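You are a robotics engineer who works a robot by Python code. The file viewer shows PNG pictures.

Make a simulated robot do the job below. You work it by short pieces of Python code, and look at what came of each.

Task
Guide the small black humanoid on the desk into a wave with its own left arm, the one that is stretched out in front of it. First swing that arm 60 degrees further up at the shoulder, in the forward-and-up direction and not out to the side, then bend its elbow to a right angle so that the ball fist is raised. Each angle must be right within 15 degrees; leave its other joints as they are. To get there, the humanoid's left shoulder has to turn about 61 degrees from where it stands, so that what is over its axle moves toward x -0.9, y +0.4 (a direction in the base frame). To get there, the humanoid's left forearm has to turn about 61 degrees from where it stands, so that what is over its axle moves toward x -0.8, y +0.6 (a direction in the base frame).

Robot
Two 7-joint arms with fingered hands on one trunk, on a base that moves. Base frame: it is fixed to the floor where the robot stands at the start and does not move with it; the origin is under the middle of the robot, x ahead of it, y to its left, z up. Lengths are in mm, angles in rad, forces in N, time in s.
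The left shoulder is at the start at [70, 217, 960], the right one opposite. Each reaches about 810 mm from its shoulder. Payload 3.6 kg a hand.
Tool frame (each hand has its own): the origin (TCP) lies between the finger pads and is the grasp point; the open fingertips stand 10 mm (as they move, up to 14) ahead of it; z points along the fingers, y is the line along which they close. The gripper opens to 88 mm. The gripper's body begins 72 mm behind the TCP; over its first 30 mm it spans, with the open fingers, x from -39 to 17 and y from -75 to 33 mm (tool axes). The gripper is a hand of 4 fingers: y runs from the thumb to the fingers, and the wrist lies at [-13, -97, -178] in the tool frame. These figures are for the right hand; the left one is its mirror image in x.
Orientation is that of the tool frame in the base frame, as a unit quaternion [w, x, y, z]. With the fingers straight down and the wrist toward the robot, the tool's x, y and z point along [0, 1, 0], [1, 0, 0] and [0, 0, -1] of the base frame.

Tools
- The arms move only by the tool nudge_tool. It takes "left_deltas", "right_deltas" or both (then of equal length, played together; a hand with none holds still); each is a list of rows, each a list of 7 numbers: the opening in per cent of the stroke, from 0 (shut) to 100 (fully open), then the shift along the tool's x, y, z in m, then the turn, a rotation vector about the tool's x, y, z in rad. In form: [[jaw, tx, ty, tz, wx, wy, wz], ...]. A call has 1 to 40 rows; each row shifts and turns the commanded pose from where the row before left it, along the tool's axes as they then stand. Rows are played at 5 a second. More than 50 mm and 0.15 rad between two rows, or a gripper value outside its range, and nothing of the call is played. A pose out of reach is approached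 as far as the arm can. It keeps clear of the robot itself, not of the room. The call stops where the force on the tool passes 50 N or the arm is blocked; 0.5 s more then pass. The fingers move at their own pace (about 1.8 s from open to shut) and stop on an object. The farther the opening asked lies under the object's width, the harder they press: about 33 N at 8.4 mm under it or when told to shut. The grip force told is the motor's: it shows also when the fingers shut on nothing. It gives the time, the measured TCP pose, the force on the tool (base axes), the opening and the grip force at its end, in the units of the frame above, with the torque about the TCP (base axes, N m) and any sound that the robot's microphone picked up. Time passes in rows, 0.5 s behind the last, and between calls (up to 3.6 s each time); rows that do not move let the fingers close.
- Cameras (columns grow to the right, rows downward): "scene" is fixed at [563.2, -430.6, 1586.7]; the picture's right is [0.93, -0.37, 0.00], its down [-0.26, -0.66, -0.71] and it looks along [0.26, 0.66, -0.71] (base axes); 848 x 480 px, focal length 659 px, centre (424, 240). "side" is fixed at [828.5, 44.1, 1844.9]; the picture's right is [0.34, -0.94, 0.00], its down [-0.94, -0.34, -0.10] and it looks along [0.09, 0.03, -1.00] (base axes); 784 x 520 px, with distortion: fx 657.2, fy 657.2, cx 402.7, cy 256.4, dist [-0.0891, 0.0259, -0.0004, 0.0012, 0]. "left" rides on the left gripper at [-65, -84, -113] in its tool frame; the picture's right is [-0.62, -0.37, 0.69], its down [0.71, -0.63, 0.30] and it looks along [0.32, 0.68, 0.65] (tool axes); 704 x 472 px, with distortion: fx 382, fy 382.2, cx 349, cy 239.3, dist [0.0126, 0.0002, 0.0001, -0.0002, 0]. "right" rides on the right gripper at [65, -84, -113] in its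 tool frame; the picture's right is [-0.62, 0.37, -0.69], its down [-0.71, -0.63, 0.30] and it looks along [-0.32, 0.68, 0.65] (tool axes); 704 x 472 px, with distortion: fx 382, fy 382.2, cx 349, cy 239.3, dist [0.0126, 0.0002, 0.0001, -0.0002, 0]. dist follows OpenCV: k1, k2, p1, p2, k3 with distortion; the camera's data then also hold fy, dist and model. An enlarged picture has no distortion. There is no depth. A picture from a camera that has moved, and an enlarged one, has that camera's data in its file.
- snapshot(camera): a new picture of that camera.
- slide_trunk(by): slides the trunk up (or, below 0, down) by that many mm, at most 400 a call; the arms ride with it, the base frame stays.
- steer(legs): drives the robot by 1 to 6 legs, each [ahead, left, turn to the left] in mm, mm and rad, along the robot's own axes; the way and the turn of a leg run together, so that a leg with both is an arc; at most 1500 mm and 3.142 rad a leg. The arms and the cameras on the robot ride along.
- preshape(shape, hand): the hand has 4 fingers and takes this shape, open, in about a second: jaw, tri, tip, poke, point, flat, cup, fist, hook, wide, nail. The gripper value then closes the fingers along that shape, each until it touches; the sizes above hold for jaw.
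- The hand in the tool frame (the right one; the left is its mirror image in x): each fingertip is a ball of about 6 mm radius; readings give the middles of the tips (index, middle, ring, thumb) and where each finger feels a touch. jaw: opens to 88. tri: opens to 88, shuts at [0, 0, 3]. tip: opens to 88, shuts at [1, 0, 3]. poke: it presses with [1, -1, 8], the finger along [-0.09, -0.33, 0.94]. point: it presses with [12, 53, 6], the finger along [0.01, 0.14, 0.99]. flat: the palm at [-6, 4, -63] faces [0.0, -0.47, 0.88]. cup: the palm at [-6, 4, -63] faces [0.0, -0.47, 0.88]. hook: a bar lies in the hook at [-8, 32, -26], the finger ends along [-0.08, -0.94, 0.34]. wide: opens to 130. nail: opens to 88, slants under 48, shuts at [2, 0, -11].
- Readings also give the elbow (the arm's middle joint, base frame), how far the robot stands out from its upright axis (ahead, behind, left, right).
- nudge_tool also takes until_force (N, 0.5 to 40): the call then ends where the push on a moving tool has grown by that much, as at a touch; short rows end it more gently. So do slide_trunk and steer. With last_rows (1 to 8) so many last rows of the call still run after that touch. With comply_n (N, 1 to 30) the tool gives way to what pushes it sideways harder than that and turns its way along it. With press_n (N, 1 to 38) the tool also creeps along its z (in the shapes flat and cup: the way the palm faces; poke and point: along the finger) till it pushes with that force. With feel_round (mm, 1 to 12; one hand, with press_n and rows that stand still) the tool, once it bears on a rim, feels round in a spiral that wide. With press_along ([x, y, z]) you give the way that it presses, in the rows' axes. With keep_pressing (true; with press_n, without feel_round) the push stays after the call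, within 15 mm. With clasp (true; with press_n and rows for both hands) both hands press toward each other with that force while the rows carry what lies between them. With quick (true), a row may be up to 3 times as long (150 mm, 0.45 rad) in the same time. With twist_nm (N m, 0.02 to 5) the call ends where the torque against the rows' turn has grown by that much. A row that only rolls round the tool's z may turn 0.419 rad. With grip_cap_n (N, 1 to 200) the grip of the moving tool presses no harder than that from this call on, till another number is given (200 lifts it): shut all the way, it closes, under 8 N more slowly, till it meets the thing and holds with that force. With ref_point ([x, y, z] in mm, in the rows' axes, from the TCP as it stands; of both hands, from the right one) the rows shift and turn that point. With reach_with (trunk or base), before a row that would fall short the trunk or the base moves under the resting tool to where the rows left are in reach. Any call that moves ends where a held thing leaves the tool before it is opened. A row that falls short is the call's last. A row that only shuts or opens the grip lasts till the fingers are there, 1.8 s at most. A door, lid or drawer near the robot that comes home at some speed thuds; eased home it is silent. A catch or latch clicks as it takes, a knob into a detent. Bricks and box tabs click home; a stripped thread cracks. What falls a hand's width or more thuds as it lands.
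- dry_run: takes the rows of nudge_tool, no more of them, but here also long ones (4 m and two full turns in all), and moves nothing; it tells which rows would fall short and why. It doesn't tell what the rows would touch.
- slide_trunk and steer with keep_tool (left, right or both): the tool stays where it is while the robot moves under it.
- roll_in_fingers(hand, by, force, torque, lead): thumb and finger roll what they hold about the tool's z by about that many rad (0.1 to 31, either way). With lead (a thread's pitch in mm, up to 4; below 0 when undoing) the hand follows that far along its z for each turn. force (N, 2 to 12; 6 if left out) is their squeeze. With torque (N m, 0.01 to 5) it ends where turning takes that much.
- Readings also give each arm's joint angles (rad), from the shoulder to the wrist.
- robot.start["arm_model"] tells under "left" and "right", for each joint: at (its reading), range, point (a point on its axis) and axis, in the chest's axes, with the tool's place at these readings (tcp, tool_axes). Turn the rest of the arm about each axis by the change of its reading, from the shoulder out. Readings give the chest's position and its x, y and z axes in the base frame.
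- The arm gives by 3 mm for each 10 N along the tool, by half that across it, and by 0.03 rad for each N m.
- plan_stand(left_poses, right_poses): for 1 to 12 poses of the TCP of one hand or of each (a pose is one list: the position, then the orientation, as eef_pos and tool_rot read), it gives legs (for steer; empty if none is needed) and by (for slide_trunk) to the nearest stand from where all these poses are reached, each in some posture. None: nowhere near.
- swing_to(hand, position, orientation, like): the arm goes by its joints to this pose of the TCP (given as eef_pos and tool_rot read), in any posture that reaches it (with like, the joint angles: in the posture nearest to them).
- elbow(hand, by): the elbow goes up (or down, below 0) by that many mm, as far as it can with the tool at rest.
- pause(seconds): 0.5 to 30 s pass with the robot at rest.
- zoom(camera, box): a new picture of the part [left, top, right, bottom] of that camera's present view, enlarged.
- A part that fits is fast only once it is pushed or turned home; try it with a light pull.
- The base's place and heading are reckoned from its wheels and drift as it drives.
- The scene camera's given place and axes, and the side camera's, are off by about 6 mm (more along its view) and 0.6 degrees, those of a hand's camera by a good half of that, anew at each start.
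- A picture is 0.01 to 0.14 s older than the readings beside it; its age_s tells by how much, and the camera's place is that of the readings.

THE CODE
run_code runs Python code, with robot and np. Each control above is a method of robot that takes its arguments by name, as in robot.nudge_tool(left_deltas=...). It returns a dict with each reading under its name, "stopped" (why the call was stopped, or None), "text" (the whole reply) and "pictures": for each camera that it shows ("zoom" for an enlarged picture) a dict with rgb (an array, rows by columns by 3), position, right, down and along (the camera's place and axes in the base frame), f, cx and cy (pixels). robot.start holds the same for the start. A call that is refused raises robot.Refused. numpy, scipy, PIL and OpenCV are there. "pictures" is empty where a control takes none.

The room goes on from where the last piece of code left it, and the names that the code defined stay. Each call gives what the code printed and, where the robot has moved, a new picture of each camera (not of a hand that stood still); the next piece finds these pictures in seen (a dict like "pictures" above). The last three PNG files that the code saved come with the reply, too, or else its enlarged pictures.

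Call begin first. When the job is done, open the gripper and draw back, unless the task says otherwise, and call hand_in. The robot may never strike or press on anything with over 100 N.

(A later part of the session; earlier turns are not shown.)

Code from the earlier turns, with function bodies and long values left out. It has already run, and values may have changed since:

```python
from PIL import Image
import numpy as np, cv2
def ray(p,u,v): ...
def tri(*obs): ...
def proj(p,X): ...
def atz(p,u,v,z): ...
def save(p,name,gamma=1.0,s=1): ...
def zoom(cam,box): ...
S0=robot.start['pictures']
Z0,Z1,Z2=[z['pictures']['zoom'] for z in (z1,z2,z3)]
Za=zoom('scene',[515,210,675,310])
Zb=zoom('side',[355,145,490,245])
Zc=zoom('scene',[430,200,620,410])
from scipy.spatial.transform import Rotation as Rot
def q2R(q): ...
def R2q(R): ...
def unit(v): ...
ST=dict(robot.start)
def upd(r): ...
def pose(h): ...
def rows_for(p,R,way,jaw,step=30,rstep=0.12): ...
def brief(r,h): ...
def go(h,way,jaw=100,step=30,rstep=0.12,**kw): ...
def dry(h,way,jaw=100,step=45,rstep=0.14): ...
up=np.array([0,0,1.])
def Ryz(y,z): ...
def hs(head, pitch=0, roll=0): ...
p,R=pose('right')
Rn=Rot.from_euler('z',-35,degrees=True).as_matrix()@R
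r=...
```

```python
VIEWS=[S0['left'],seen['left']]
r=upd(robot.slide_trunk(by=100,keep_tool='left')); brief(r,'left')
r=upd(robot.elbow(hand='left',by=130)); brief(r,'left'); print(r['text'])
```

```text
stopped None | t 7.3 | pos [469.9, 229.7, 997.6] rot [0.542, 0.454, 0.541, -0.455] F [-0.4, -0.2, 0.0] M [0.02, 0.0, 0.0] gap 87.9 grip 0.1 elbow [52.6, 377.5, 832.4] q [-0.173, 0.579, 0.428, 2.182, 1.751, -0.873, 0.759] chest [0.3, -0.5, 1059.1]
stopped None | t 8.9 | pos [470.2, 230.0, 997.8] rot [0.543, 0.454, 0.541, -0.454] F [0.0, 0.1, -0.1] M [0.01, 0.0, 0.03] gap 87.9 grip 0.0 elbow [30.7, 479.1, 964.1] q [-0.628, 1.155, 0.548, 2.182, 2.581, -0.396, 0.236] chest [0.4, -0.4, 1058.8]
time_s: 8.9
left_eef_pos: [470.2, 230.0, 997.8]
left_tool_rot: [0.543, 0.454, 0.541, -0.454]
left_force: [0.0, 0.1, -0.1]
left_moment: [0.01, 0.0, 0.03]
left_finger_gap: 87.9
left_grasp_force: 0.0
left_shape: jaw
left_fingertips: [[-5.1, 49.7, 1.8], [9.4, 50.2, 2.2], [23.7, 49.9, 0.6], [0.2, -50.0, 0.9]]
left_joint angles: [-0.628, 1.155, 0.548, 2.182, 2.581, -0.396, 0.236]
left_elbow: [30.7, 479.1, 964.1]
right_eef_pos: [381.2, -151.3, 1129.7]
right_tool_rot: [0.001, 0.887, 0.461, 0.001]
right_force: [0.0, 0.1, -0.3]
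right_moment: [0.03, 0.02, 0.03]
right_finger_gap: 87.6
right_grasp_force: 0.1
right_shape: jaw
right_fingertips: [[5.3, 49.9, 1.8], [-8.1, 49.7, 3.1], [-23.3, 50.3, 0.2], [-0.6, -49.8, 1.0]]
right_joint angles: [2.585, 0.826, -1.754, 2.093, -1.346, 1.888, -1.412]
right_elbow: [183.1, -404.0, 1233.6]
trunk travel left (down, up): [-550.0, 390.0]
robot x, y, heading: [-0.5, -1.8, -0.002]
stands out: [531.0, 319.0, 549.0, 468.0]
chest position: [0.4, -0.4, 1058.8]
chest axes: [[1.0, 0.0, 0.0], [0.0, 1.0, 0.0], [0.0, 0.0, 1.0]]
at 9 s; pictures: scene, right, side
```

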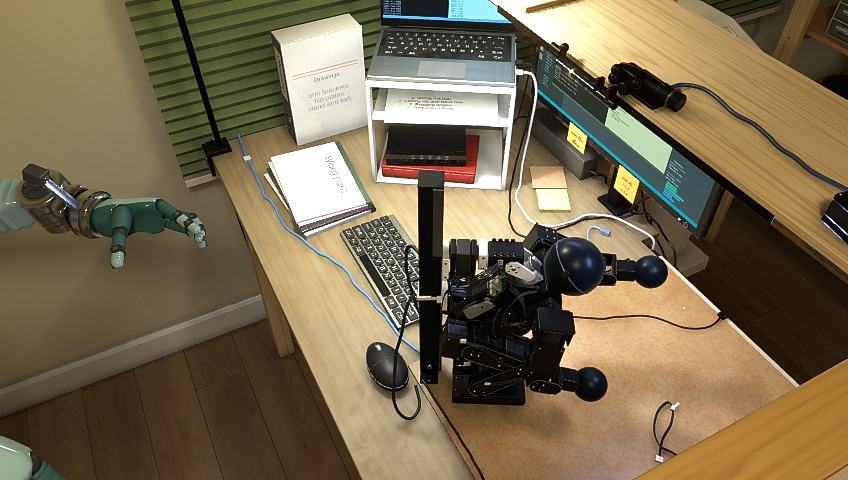

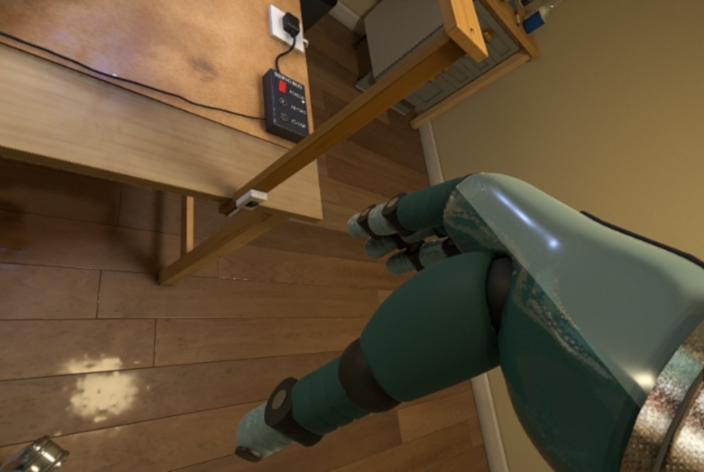

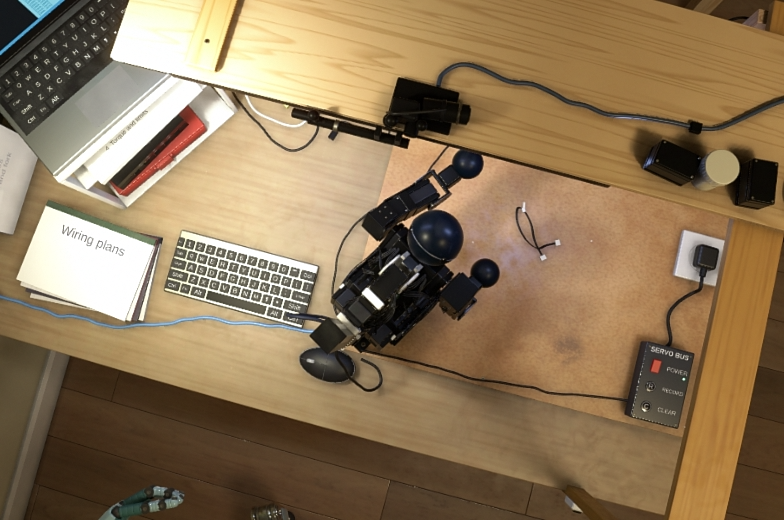

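```python
r=upd(robot.steer(legs=[[100,160,0],[200,0,0],[0,0,-0.26]])); print(r['text'])
```

```text
time_s: 16.9
left_eef_pos: [810.3, 253.5, 997.9]
left_tool_rot: [0.477, 0.523, 0.475, -0.523]
left_force: [-0.5, 0.2, -0.3]
left_moment: [0.03, -0.03, 0.01]
left_finger_gap: 87.9
left_grasp_force: 0.1
left_shape: jaw
left_fingertips: [[-5.1, 49.7, 1.8], [9.4, 50.2, 2.2], [23.7, 49.9, 0.6], [0.2, -50.0, 0.9]]
left_joint angles: [-0.625, 1.154, 0.545, 2.183, 2.576, -0.398, 0.239]
left_elbow: [454.4, 605.5, 966.3]
right_eef_pos: [624.4, -90.6, 1131.0]
right_tool_rot: [0.001, 0.941, 0.338, 0.002]
right_force: [0.1, 0.3, 0.3]
right_moment: [-0.01, -0.01, -0.01]
right_finger_gap: 87.6
right_grasp_force: 0.1
right_shape: jaw
right_fingertips: [[5.3, 49.9, 1.8], [-8.1, 49.7, 3.1], [-23.3, 50.3, 0.2], [-0.6, -49.8, 1.0]]
right_joint angles: [2.583, 0.827, -1.752, 2.093, -1.347, 1.89, -1.414]
right_elbow: [366.6, -277.1, 1234.4]
trunk travel left (down, up): [-549.0, 391.0]
robot x, y, heading: [295.3, 155.6, -0.27]
stands out: [531.0, 329.0, 549.0, 468.0]
chest position: [297.3, 157.4, 1059.2]
chest axes: [[0.9638, -0.2667, -0.0001], [0.2667, 0.9638, -0.0004], [0.0002, 0.0003, 1.0]]
at 17 s; pictures: scene, right, left, side
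```

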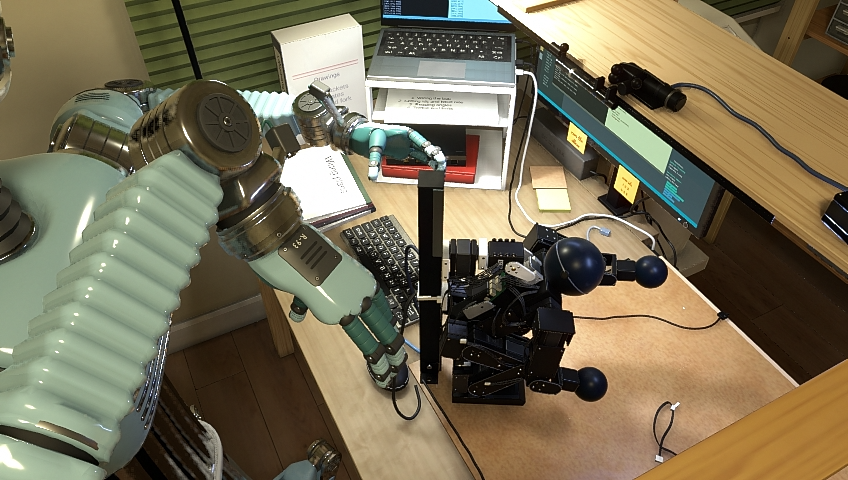

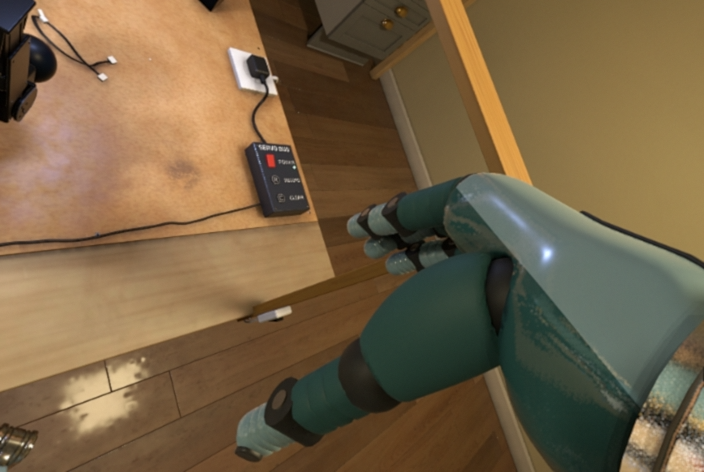

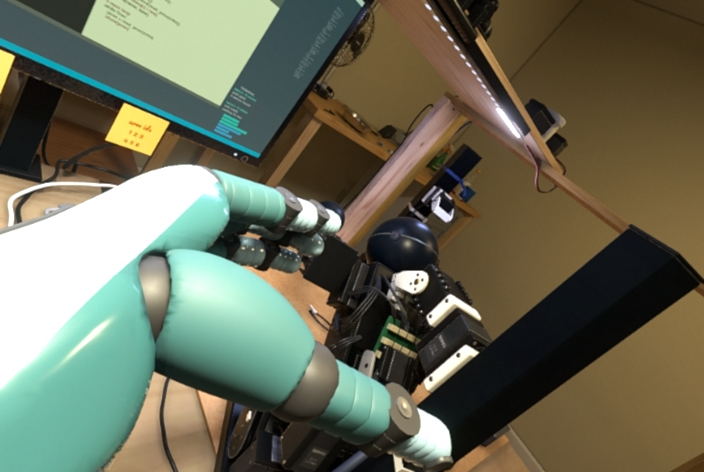

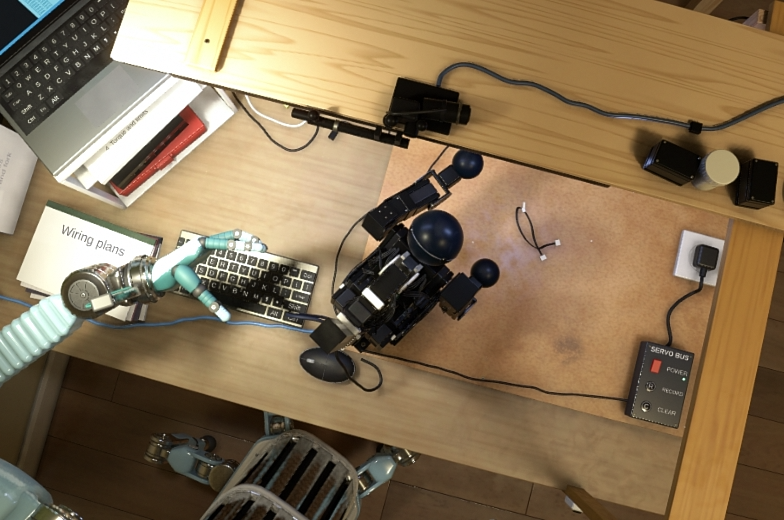

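```python
VIEWS.append(seen['left'])
print('stand TL',tri((S0['scene'],367,80),(S0['side'],56,180)),'TR',tri((S0['scene'],515,85),(S0['side'],210,88)))
W=[([880,250,950],hs(-108)),([935,220,915],hs(-120,5))]
r=dry('left',W)
if 'every row is in reach' in r['text']:
    r=go('left',W,step=20,rstep=0.08)
```

```text
stand TL (array([850.34957959, 566.30014121, 960.71368136]), [5.2, 5.2]) TR (array([1038.95403884,  383.98516905, 1011.27773131]), [10.7, 10.7])
4 every row is in reach
left fingertips at the last pose, as now bent (base frame): [[977.0, 193.0, 920.0], [978.0, 193.0, 906.0], [980.0, 196.0, 892.0], [892.0, 244.0, 915.0]]
stopped None | t 19.2 | pos [934.2, 221.8, 914.9] rot [0.338, 0.638, 0.368, -0.586] F [-0.6, -0.8, 0.3] M [0.01, -0.03, 0.02] gap 87.9 grip 0.0 elbow [618.5, 476.8, 906.4] q [0.688, 0.728, -0.394, 1.103, 2.272, -1.229, 0.065] chest [296.8, 157.0, 1058.9]
at 19 s; pictures: scene, left, side
```

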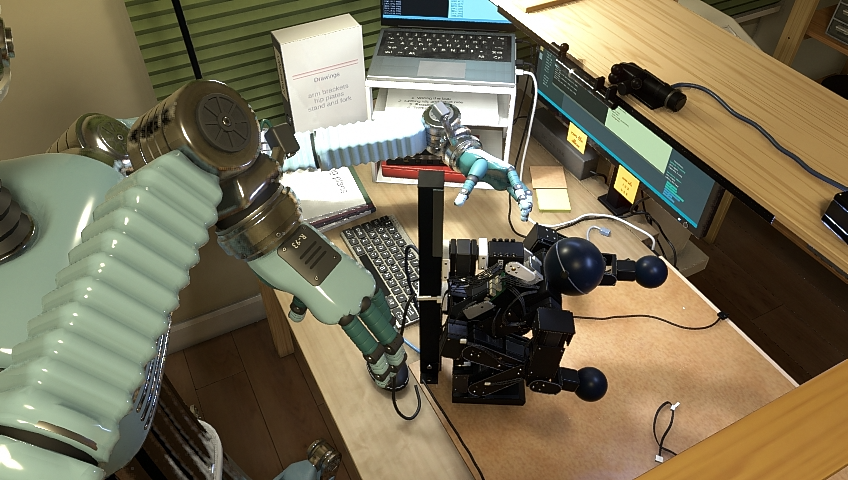

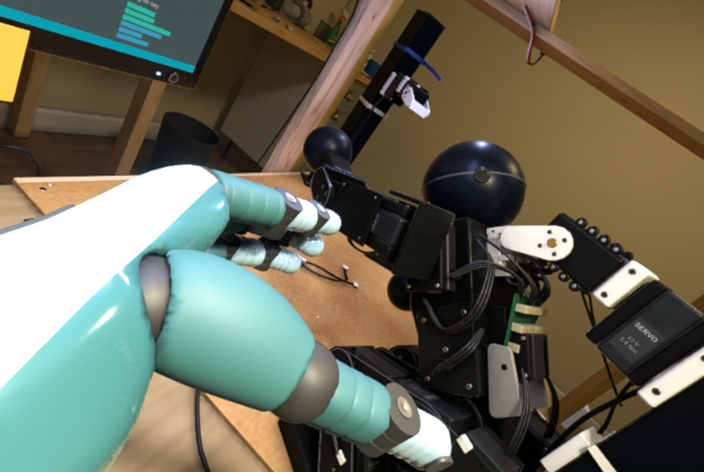

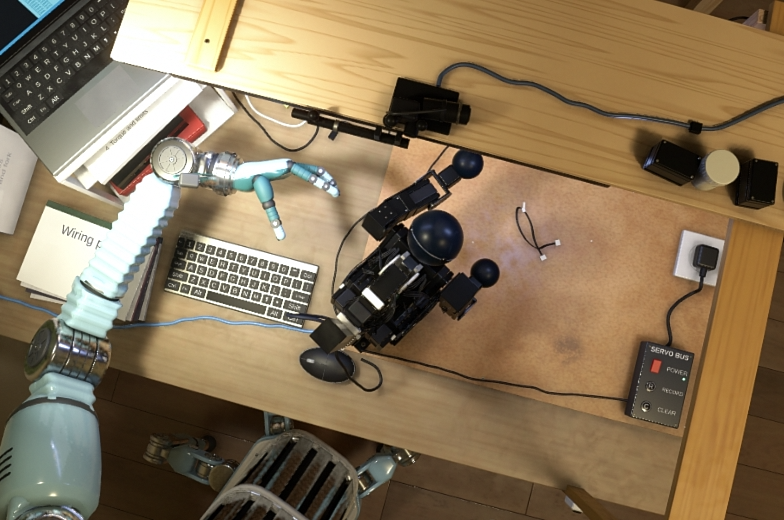

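```python
r=upd(robot.steer(legs=[[75,0,0]],keep_tool='left')); brief(r,'left'); print(r['robot x, y, heading'],r['right_eef_pos'],r['right_elbow'])
L1=zoom('left',[280,100,560,330]); save(L1,'a.png',0.5)
F1=robot.snapshot(camera='left')['pictures']['left']
P1=dict(ST)
Sa=zoom('side',[240,130,400,260]); save(Sa,'b.png')
Ca=zoom('scene',[430,150,590,240]); save(Ca,'c.png')
```

```text
stopped None | t 22.0 | pos [932.6, 220.9, 915.6] rot [0.338, 0.638, 0.368, -0.586] F [0.0, 0.3, 0.4] M [0.0, -0.03, 0.0] gap 87.9 grip 0.1 elbow [627.3, 513.8, 904.9] q [0.307, 0.923, -0.223, 1.517, 2.391, -1.096, 0.093] chest [367.2, 138.4, 1057.9]
[367.0, 133.8, -0.272] [693.3, -110.6, 1132.7] [438.0, -301.0, 1233.4]
at 22 s; pictures: scene, right, side, a.png, b.png, c.png
```

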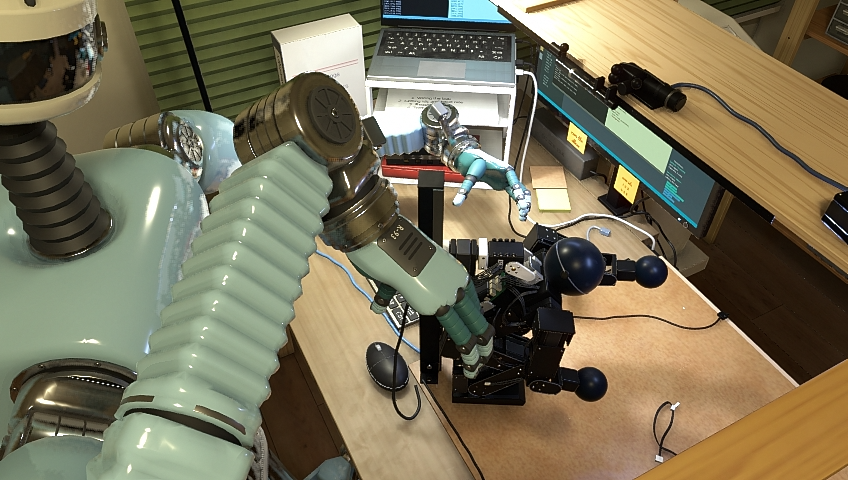

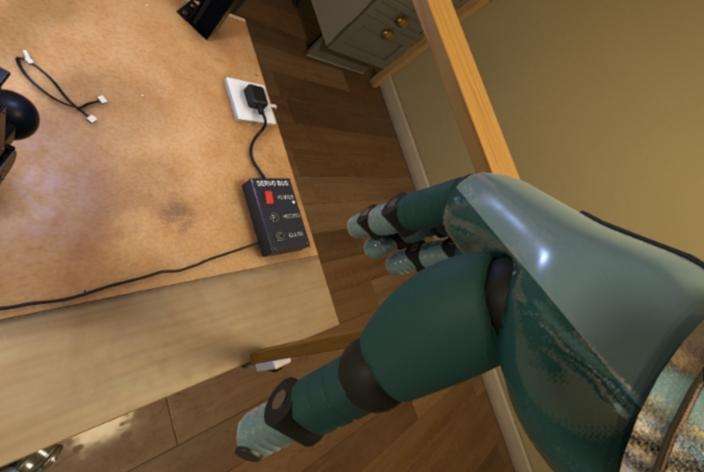

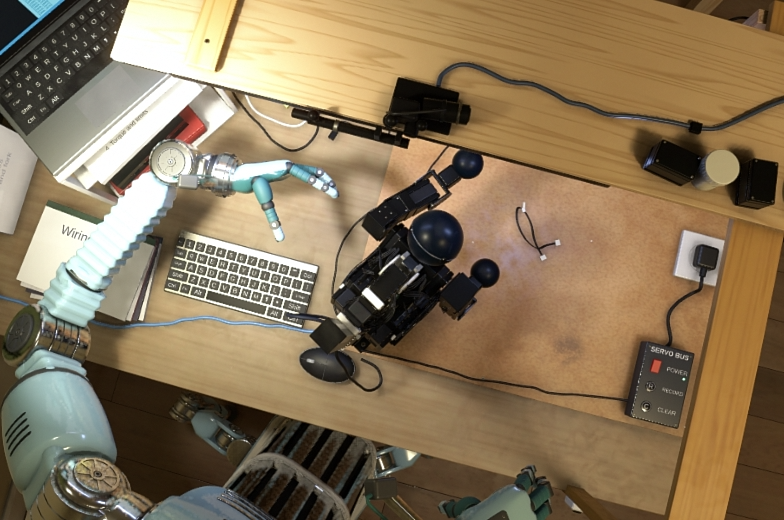

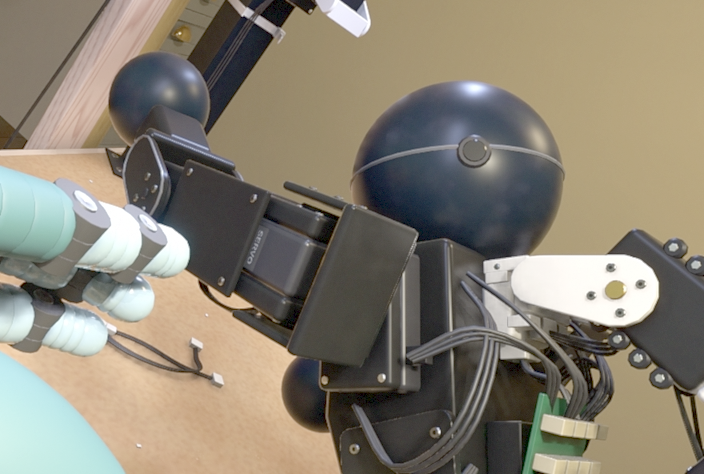

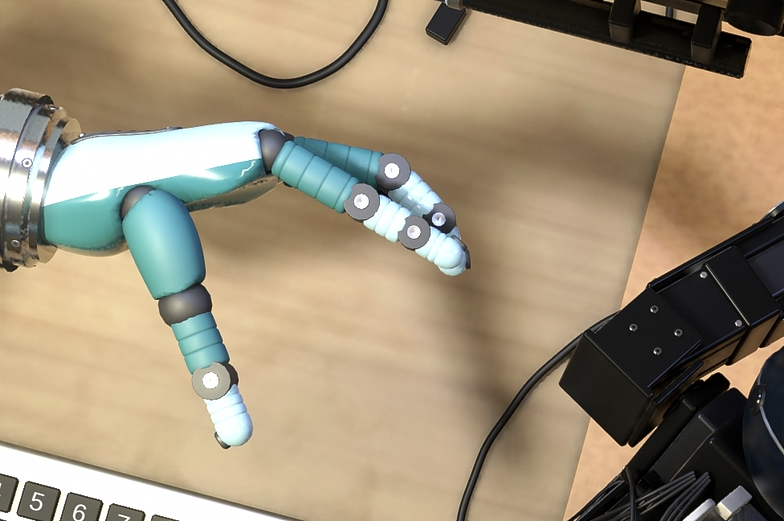

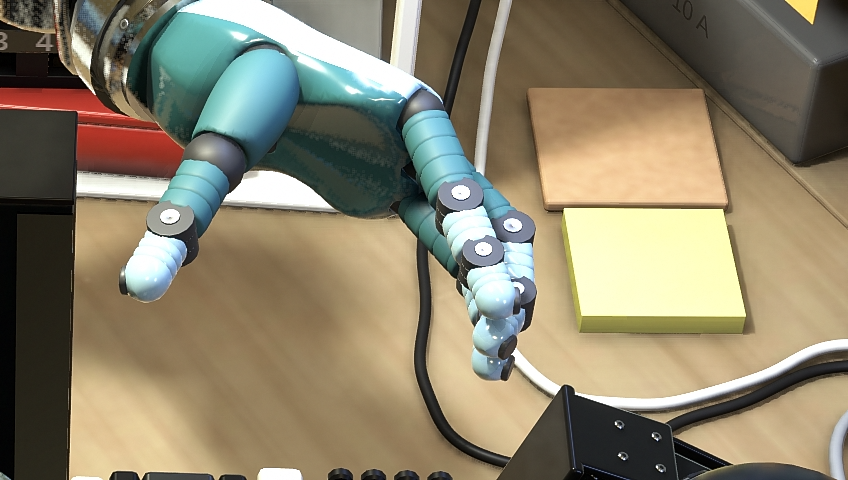

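```python
W=[([1000,195,895],hs(-120,3)),([1040,160,880],hs(-125,0))]
r=dry('left',W)
if 'every row is in reach' in r['text']:
    r=go('left',W,step=15,rstep=0.08)
    P2=dict(ST)
    F2=robot.snapshot(camera='left')['pictures']['left']
    L2=zoom('left',[290,110,630,340]); save(L2,'a.png',0.5)
    Sb=zoom('side',[260,100,420,230]); save(Sb,'b.png')
    Cb=zoom('scene',[510,170,690,300]); save(Cb,'c.png')
```

```text
4 every row is in reach
left fingertips at the last pose, as now bent (base frame): [[1080.0, 130.0, 884.0], [1080.0, 128.0, 870.0], [1082.0, 131.0, 856.0], [999.0, 187.0, 879.0]]
stopped None | t 24.7 | pos [1040.0, 160.4, 880.5] rot [0.325, 0.628, 0.327, -0.627] F [-0.1, -0.1, 0.6] M [-0.02, -0.04, 0.01] gap 87.9 grip 0.1 elbow [754.5, 354.1, 955.2] q [1.073, 0.393, -0.476, 0.311, 2.196, -1.508, -0.206] chest [367.7, 138.5, 1058.7]
at 25 s; pictures: scene, left, side, a.png, b.png, c.png
```

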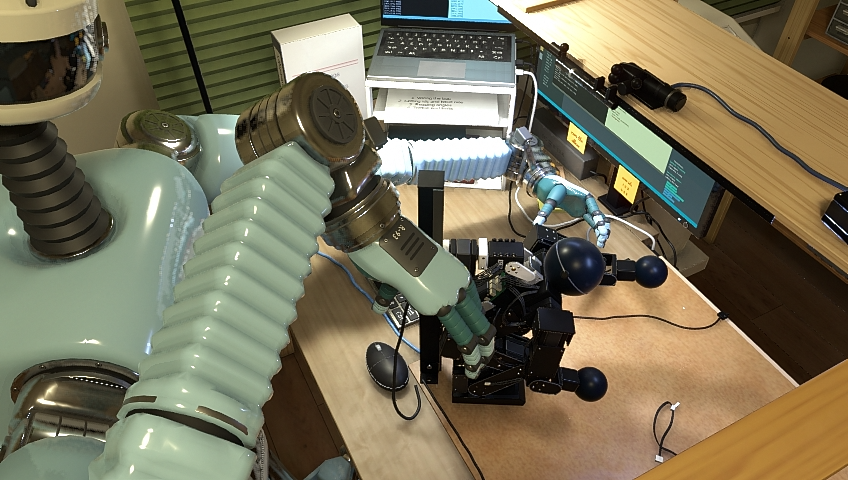

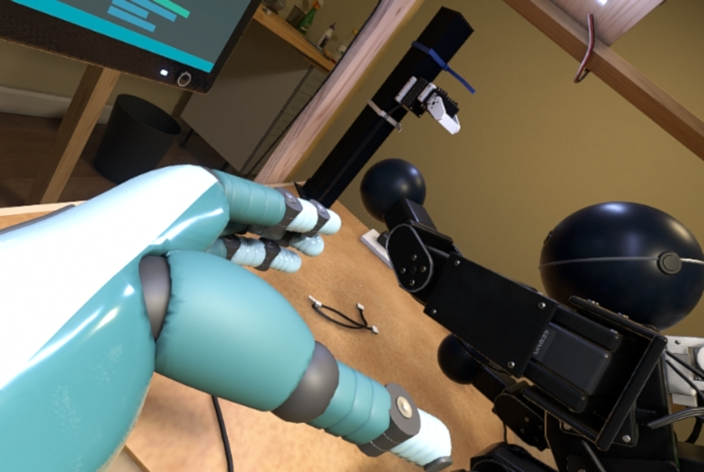

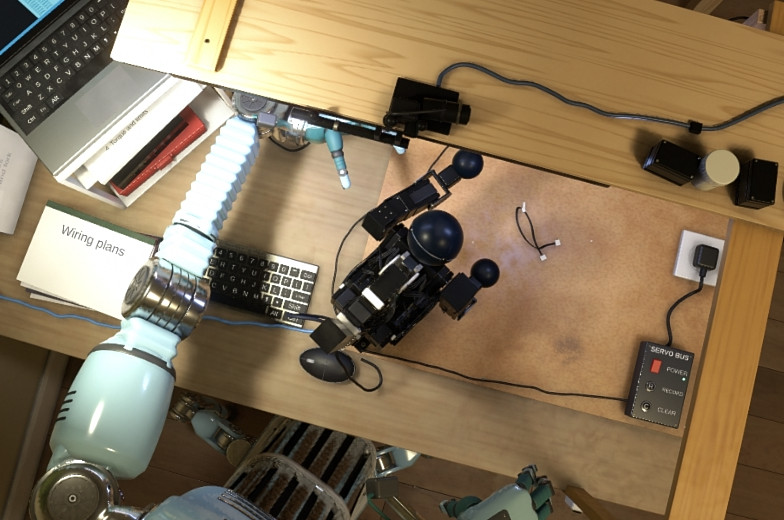

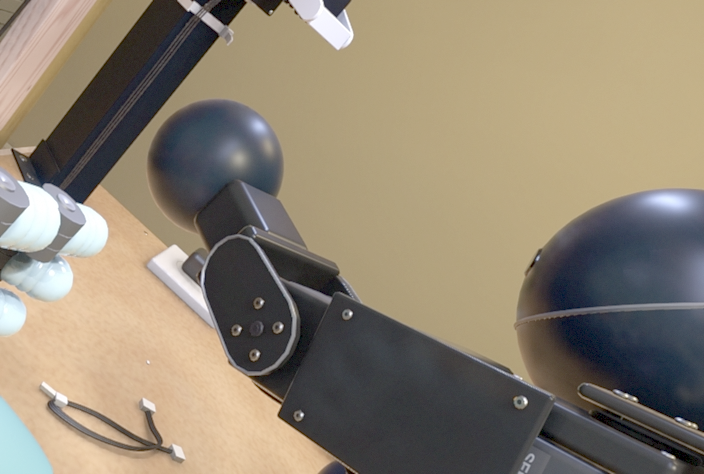

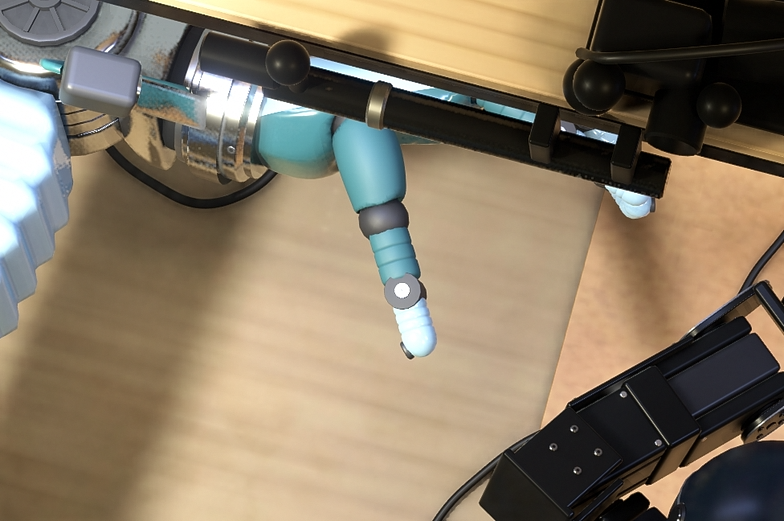

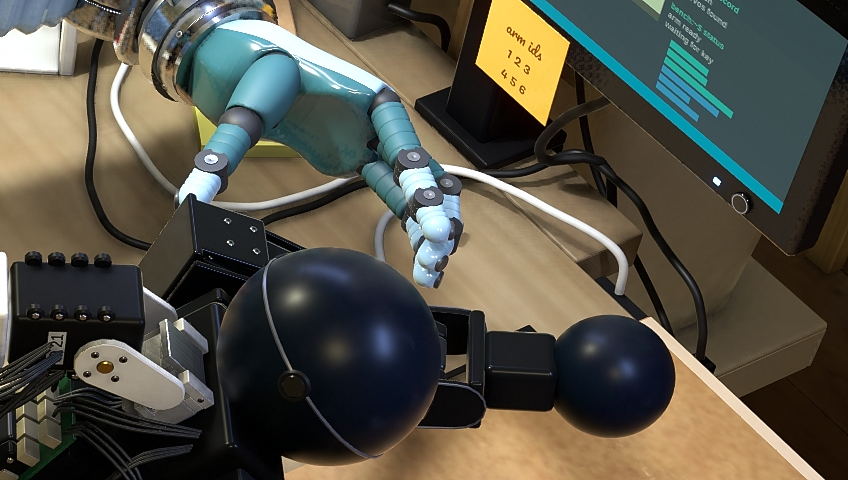

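```python
L2b=zoom('left',[380,215,704,465]); save(L2b,'a.png',0.5)
W=[([1015,170,880],hs(-120,0)),([1010,160,815],hs(-118,0))]
r=dry('left',W)
if 'every row is in reach' in r['text']:
    r=go('left',W,step=15,rstep=0.08)
    P3=dict(ST)
    F3=robot.snapshot(camera='left')['pictures']['left']
    L3=zoom('left',[380,60,704,340]); save(L3,'b.png',0.5)
```

```text
3 every row is in reach
left fingertips at the last pose, as now bent (base frame): [[1053.0, 134.0, 819.0], [1053.0, 133.0, 805.0], [1055.0, 135.0, 791.0], [966.0, 181.0, 814.0]]
stopped None | t 26.6 | pos [1009.7, 157.9, 813.2] rot [-0.365, -0.605, -0.364, 0.607] F [-0.6, -0.7, 0.2] M [0.05, 0.01, -0.02] gap 88.0 grip 0.1 elbow [695.7, 398.2, 881.1] q [0.675, 0.501, -0.401, 0.791, 2.276, -1.243, -0.188] chest [367.1, 137.3, 1057.7]
at 27 s; pictures: scene, left, side, a.png, b.png
```

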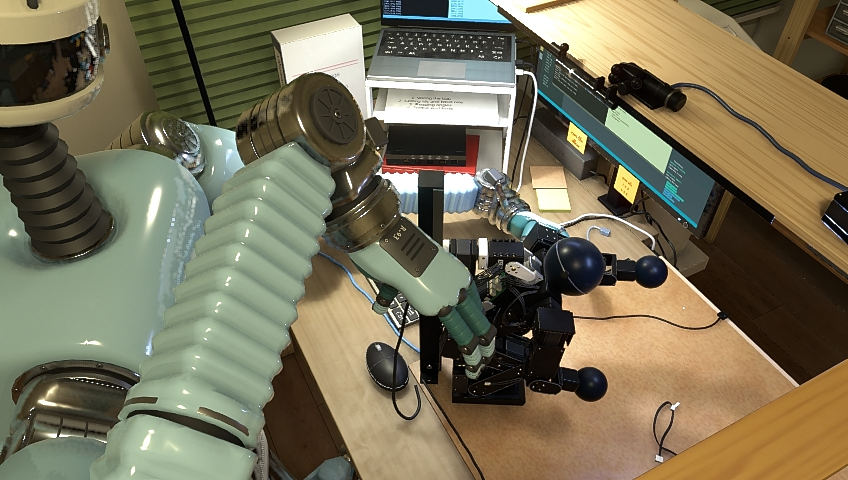

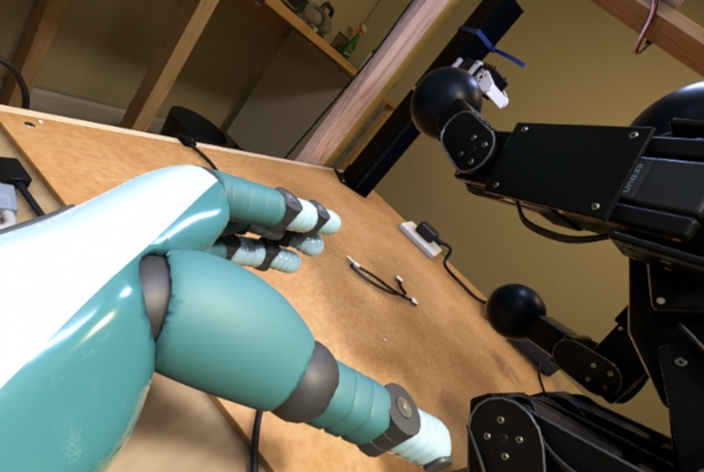

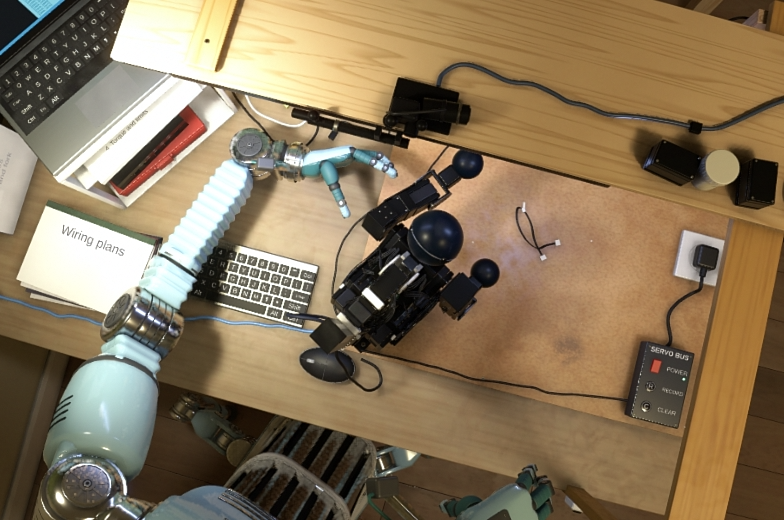

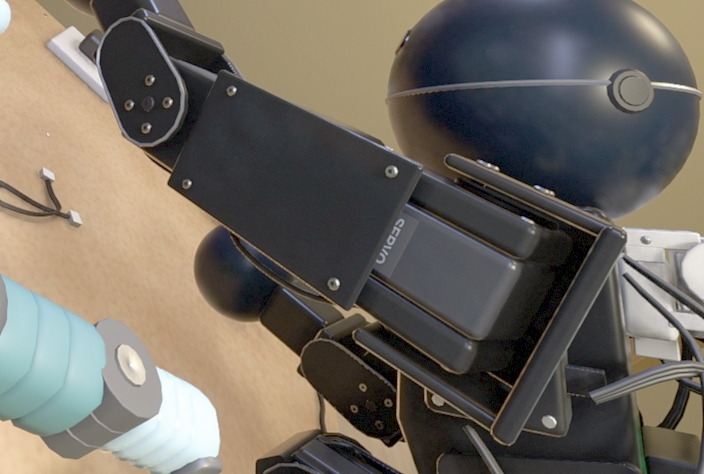

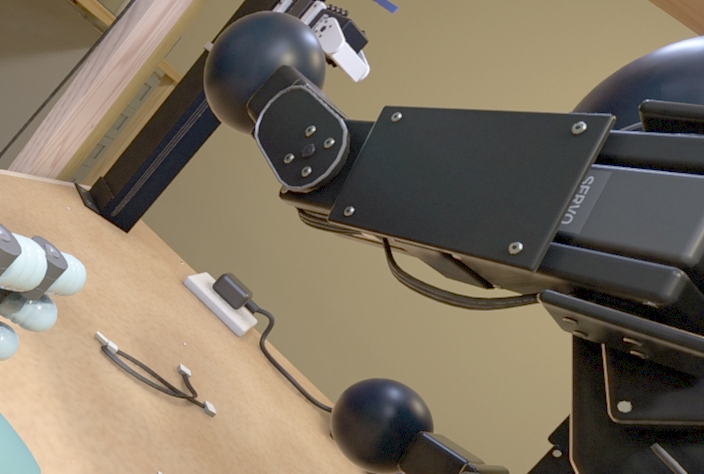

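```python
from scipy.optimize import least_squares
def Rc(p): return np.stack([p['right'],p['down'],p['along']],1)
PIC={'Z0':(Z0,'scene'),'Za':(Za,'scene'),'Zc':(Zc,'scene'),'Ca':(Ca,'scene'),'Cb':(Cb,'scene'),'S0c':(S0['scene'],'scene'),
     'Z1':(Z1,'side'),'Z2':(Z2,'side'),'Zb':(Zb,'side'),'Sa':(Sa,'side'),'Sb':(Sb,'side'),
     'L1':(L1,'left'),'L2':(L2,'left'),'L2b':(L2b,'left'),'L3':(L3,'left')}
OBS={
'pA':dict(L1=(189,171),L2=(347,314),L2b=(231,91),L3=(396,117)),
'pB':dict(L2=(298,415),L2b=(186,184),L3=(349,211)),
'pC':dict(L1=(253,197),L2=(520,403),L2b=(391,171),L3=(578,127)),
'pD':dict(L1=(221,281),L2b=(333,284),L3=(516,247)),
'Eo':dict(L1=(148,184),L2=(256,328),L2b=(147,103),L3=(308,149)),
'fist':dict(L1=(159,101),L2=(216,167),L3=(265,74),Za=(695,297),Z2=(562,135)),
'ear':dict(L1=(474,151),L2b=(631,90),Zb=(335,440)),
'head':dict(L1=(456,173),Za=(324,271),Z2=(435,432)),
's1':dict(Za=(192,95),Zb=(171,346)),'s2':dict(Za=(226,105),Zb=(199,322)),'s3':dict(Za=(230,134),Zb=(230,353)),'s4':dict(Za=(196,124),Zb=(203,377)),
'c1':dict(Z1=(619,174),L2=(53,393),L3=(106,342),Z0=(647,437)),
'c2':dict(Z1=(686,246),L2=(148,405),L3=(184,371),L1=(196,343)),
'c3':dict(Z1=(657,275),L2=(177,452),L3=(209,409),L1=(218,380),S0c=(659,459)),
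'rfist':dict(Z0=(496,398),Z1=(541,306),L3=(382,424)),
'bTO':dict(L1=(416,233),L2b=(624,232),Za=(147,60),Zb=(108,350)),
'bBO':dict(L1=(362,365),L2b=(508,444),Zb=(75,420)),
}
def tips(P,h='left'):
    return np.array(P[h+'_eef_pos'])+np.array(P[h+'_fingertips'])@q2R(P[h+'_tool_rot']).T
KN=[(tips(P1)[3],'Sa',(236,429)),(tips(P1)[0],'Sa',(450,259)),(tips(P1)[3],'Ca',(146,281)),(tips(P1)[0],'Ca',(496,299)),
    (tips(P2)[3],'Sb',(421,341)),(tips(P2)[0],'Cb',(436,227))]
CORR={k:np.zeros(6) for k in('scene','side','left')}
def fix(p,cam,C=None):
    c=(C or CORR)[cam]; R=Rc(p); q=dict(p); q['position']=np.array(p['position'])+R@c[:3]
    R2=R@Rot.from_rotvec(c[3:]).as_matrix(); q['right'],q['down'],q['along']=R2.T; return q
def bundle():
    names=list(OBS)
    X0=[tri(*[(PIC[k][0],*uv) for k,uv in OBS[n].items()])[0] for n in names]
    def res(x,verbose=False):
        C={k:x[6*i:6*i+6] for i,k in enumerate(('scene','side','left'))}
        F={k:fix(p,c,C) for k,(p,c) in PIC.items()}
        out=[]
        def one(X,k,uv,n,s=0.6):
            d=np.linalg.norm(X-F[k]['position']); e=(proj(F[k],X)[0]-uv)*d/F[k]['f']
            if verbose and np.linalg.norm(e)>1.2: print(n,k,e.round(1))
            out.extend(e/max(s,1.5*d/F[k]['f']))
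        for i,n in enumerate(names):
            for k,uv in OBS[n].items(): one(x[18+3*i:21+3*i],k,uv,n)
        for X,k,uv in KN: one(X,k,uv,'tip',1.0)
        for k,s in (('scene',1),('side',1),('left',.55)):
            out.extend(C[k][:3]/(s*np.array([5,5,8]))); out.extend(C[k][3:]/(s*0.009))
        return np.array(out)
    s=least_squares(res,np.r_[np.zeros(18),np.ravel(X0)],loss='soft_l1',x_scale=np.r_[np.tile([1,1,1,.002,.002,.002],3),np.ones(3*len(names))])
    res(s.x,True)
    for i,k in enumerate(('scene','side','left')): CORR[k]=s.x[6*i:6*i+6]; print(k,CORR[k][:3].round(1),np.degrees(CORR[k][3:]).round(2))
    return {n:s.x[18+3*i:21+3*i] for i,n in enumerate(names)}
PT=bundle()
for n,X in PT.items(): print(n,X.round(1))
```

```text
Eo L1 [-0.9  2.6]
head L1 [0.5 3.4]
bTO L1 [-16.8  -8.1]
bBO L1 [-18.6  -2.7]
tip Sa [ 0.  -1.5]
tip Sb [-1.4  0.2]
scene [ 1.9 -1.1  1.3] [-0.25 -0.22  0.42]
side [ 5.2 -4.8 -7. ] [ 0.03  0.17 -0.07]
left [-0.6  1.9  7. ] [-0.32  0.05 -0.37]
pA [1026.5   96.8  904.3]
pB [1017.1  100.3  878.1]
pC [992.2 122.9 920.7]
pD [982.5 126.8 894.7]
Eo [1040.    89.   883.9]
fist [1089.    27.2  896.8]
ear [956.8  69.7 969.5]
head [959.6  34.8 954.4]
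s1 [969.6 121.1 939. ]
s2 [978.9 116.5 935.6]
s3 [973.8 105.6 935.6]
s4 [964.6 110.  939.2]
c1 [1095.4  -92.6  721.1]
c2 [1056.1 -168.6  721.9]
c3 [1022.5 -152.9  721.5]
rfist [952.  -58.1 816.1]
bTO [962.  135.8 942.9]
bBO [945.9 142.1 900.5]
at 27 s; pictures: none, as the robot has not moved
```

```python
La=zoom('left',[240,180,390,290]); Lb=zoom('left',[350,370,500,472])
def draw(p,pts,name,gamma=0.7,rad=None,lines=()):
    im=(255*(p['rgb']/255.)**gamma).astype(np.uint8).copy()
    for i,X in enumerate(pts):
        u=proj(p,X)[0]; d=np.linalg.norm(np.array(X)-p['position'])
        cv2.circle(im,(int(round(u[0])),int(round(u[1]))),2,(255,0,0),-1)
        if rad is not None:
            rr=rad[i] if np.ndim(rad) else rad
            if rr>0:
                n=unit(np.array(X)-p['position']); a=unit(np.cross(n,[0.1,0.2,1])); b=np.cross(n,a)
                t=np.linspace(0,2*np.pi,60); cir=np.array(X)-n*rr*rr/d+np.sqrt(1-(rr/d)**2)*rr*(np.outer(np.cos(t),a)+np.outer(np.sin(t),b))
                cv2.polylines(im,[np.round(proj(p,cir)).astype(np.int32)],True,(255,0,0),1)
    for L in lines: cv2.polylines(im,[np.round(proj(p,L)).astype(np.int32)],False,(0,255,0),1)
    Image.fromarray(im).save(name)
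OBS['bTO'].pop('L1');OBS['bBO'].pop('L1');OBS['head'].pop('L1');OBS['Eo'].pop('L1')
OBS['bTO']['L1']=(349,206);OBS['bBO']['L1']=(290,351)
PT=bundle()
for n,X in PT.items(): print(n,X.round(1))
draw(fix(La,'left'),tips(P3),'a.png',1,6);draw(fix(Lb,'left'),tips(P3),'b.png',1,6)
draw(fix(L1,'left'),[PT['fist'],PT['head'],PT['Eo'],PT['rfist']],'c.png',0.5,[23,38,0,23])
```

```text
tip Sa [-0.  -1.3]
tip Sb [-1.6  0.4]
scene [-0.1 -0.4  2.5] [-0.2  -0.11  0.43]
side [ 3.1 -2.  -7.5] [0.18 0.28 0.19]
left [1.  3.2 8.8] [-0.06  0.14 -0.46]
pA [1025.3   94.8  904.7]
pB [1015.9   98.3  878.6]
pC [991.  120.9 921. ]
pD [981.4 124.6 894.9]
Eo [1038.6   88.6  884.3]
fist [1087.8   26.5  897.7]
ear [956.1  69.4 969.8]
head [958.5  34.6 954.6]
s1 [969.3 121.1 939. ]
s2 [978.6 116.5 935.6]
s3 [973.5 105.6 935.6]
s4 [964.3 110.  939.2]
c1 [1094.2  -93.2  723.4]
c2 [1055.2 -168.9  724.6]
c3 [1021.6 -153.2  724.1]
rfist [951.4 -58.3 817.3]
bTO [962.  136.3 942.7]
bBO [946.6 142.6 901.4]
at 27 s; pictures: a.png, b.png, c.png
```

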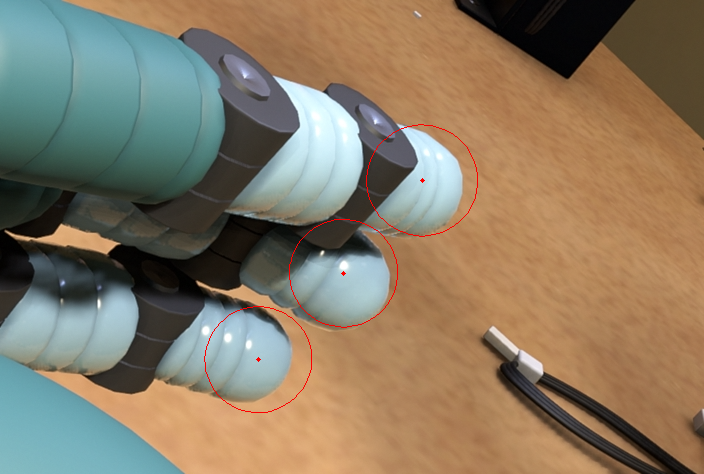

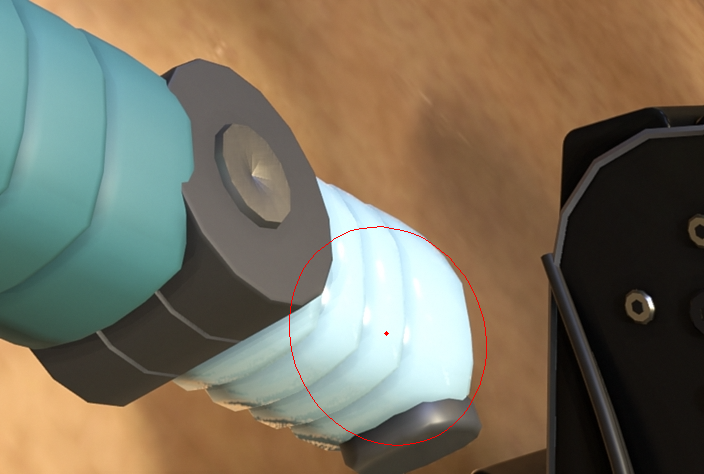

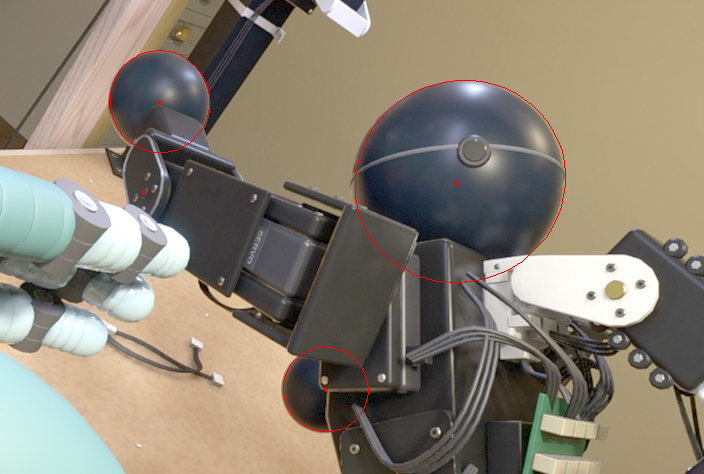

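```python
ua=unit(PT['pA']-PT['pC']+PT['pB']-PT['pD']); na=unit(PT['pA']-PT['pB']+PT['pC']-PT['pD']); na=unit(na-ua*(na@ua)); ea=np.cross(na,ua)
lf=unit([0.42,0.907,0]); fw=np.cross(lf,up)
sc=np.mean([PT[k] for k in('s1','s2','s3','s4')],0)
SH=sc-22.5*na
EL=PT['Eo']-ea*((PT['Eo']-PT['fist'])@ea)
print('u',ua.round(3),'n',na.round(3),'e',ea.round(3),'SH',SH.round(1),'EL',EL.round(1),'half',((PT['Eo']-PT['fist'])@ea))
A=np.stack([ua,ea,na],1)
for k in('pA','pB','pC','pD','Eo','fist','bTO','bBO','head'): print(k,((PT[k]-SH)@A).round(1))
fa=PT['fist']-EL; print('elbow angle',np.degrees(np.arccos(unit(fa)@ua)),np.linalg.norm(fa))
W=[([990,185,840],hs(-110,0)),([965,205,865],hs(-95,0))]
r=dry('left',W)
if 'every row is in reach' in r['text']:
    r=go('left',W,step=15,rstep=0.08)
    r=upd(robot.preshape(shape='point',hand='left')); print(r['text'])
    Sc=zoom('side',[200,110,400,260]); save(Sc,'b.png')
    Cc=zoom('scene',[440,150,620,280]); save(Cc,'c.png')
```

```text
u [ 0.744 -0.567 -0.353] n [ 0.342 -0.13   0.931] e [ 0.573  0.813 -0.097] SH [963.7 116.2 916.4] EL [1025.1   69.3  886.6] half 23.689139491746378
pA [62.1 19.  13. ]
pB [ 62.4  19.  -15.1]
pC [16. 19. 13.]
pD [ 16.   19.  -15.1]
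Eo [82.8 23.6 -0.7]
fist [ 1.498e+02 -1.000e-01  3.670e+01]
bTO [-21.9  12.8  21.3]
bBO [-22.4  13.1 -23.2]
head [ 28.9 -73.1  44.3]
elbow angle 29.174305181939594 76.77868806223493
3 every row is in reach
left fingertips at the last pose, as now bent (base frame): [[1014.0, 200.0, 870.0], [1015.0, 199.0, 856.0], [1016.0, 202.0, 842.0], [916.0, 209.0, 865.0]]
stopped None | t 28.6 | pos [966.5, 207.1, 863.1] rot [0.479, 0.521, 0.48, -0.519] F [0.4, -0.5, 0.5] M [0.01, -0.04, -0.01] gap 88.0 grip 0.0 elbow [583.8, 504.5, 863.0] q [0.042, 0.799, -0.12, 1.67, 2.334, -0.581, 0.042] chest [367.9, 136.2, 1058.3]
time_s: 30.2
left_eef_pos: [966.4, 206.9, 863.2]
left_tool_rot: [0.479, 0.521, 0.479, -0.519]
left_force: [-0.6, 0.2, 0.0]
left_moment: [-0.04, 0.05, 0.0]
left_finger_gap: 0.0
left_grasp_force: 0.0
left_shape: point
left_fingertips: [[-12.0, 53.8, -0.5], [8.1, -6.9, -43.3], [21.3, -8.4, -48.0], [-15.9, 28.2, -21.6]]
left_joint angles: [0.042, 0.799, -0.12, 1.67, 2.334, -0.583, 0.04]
left_elbow: [583.8, 504.5, 863.0]
right_eef_pos: [694.3, -109.9, 1131.9]
right_tool_rot: [0.0, 0.941, 0.337, 0.002]
right_force: [0.5, -0.3, -0.6]
right_moment: [0.01, 0.01, -0.01]
right_finger_gap: 87.6
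right_grasp_force: 0.0
right_shape: jaw
right_fingertips: [[5.3, 49.9, 1.8], [-8.1, 49.7, 3.1], [-23.3, 50.3, 0.2], [-0.6, -49.8, 1.0]]
right_joint angles: [2.574, 0.827, -1.738, 2.091, -1.349, 1.899, -1.412]
right_elbow: [438.1, -299.3, 1230.8]
trunk travel left (down, up): [-549.0, 391.0]
robot x, y, heading: [367.2, 133.7, -0.272]
stands out: [620.0, 329.0, 484.0, 468.0]
chest position: [367.7, 136.1, 1058.3]
chest axes: [[0.9635, -0.2679, 0.0], [0.2679, 0.9635, 0.0], [0.0, 0.0, 1.0]]
at 30 s; pictures: scene, left, side, b.png, c.png
```

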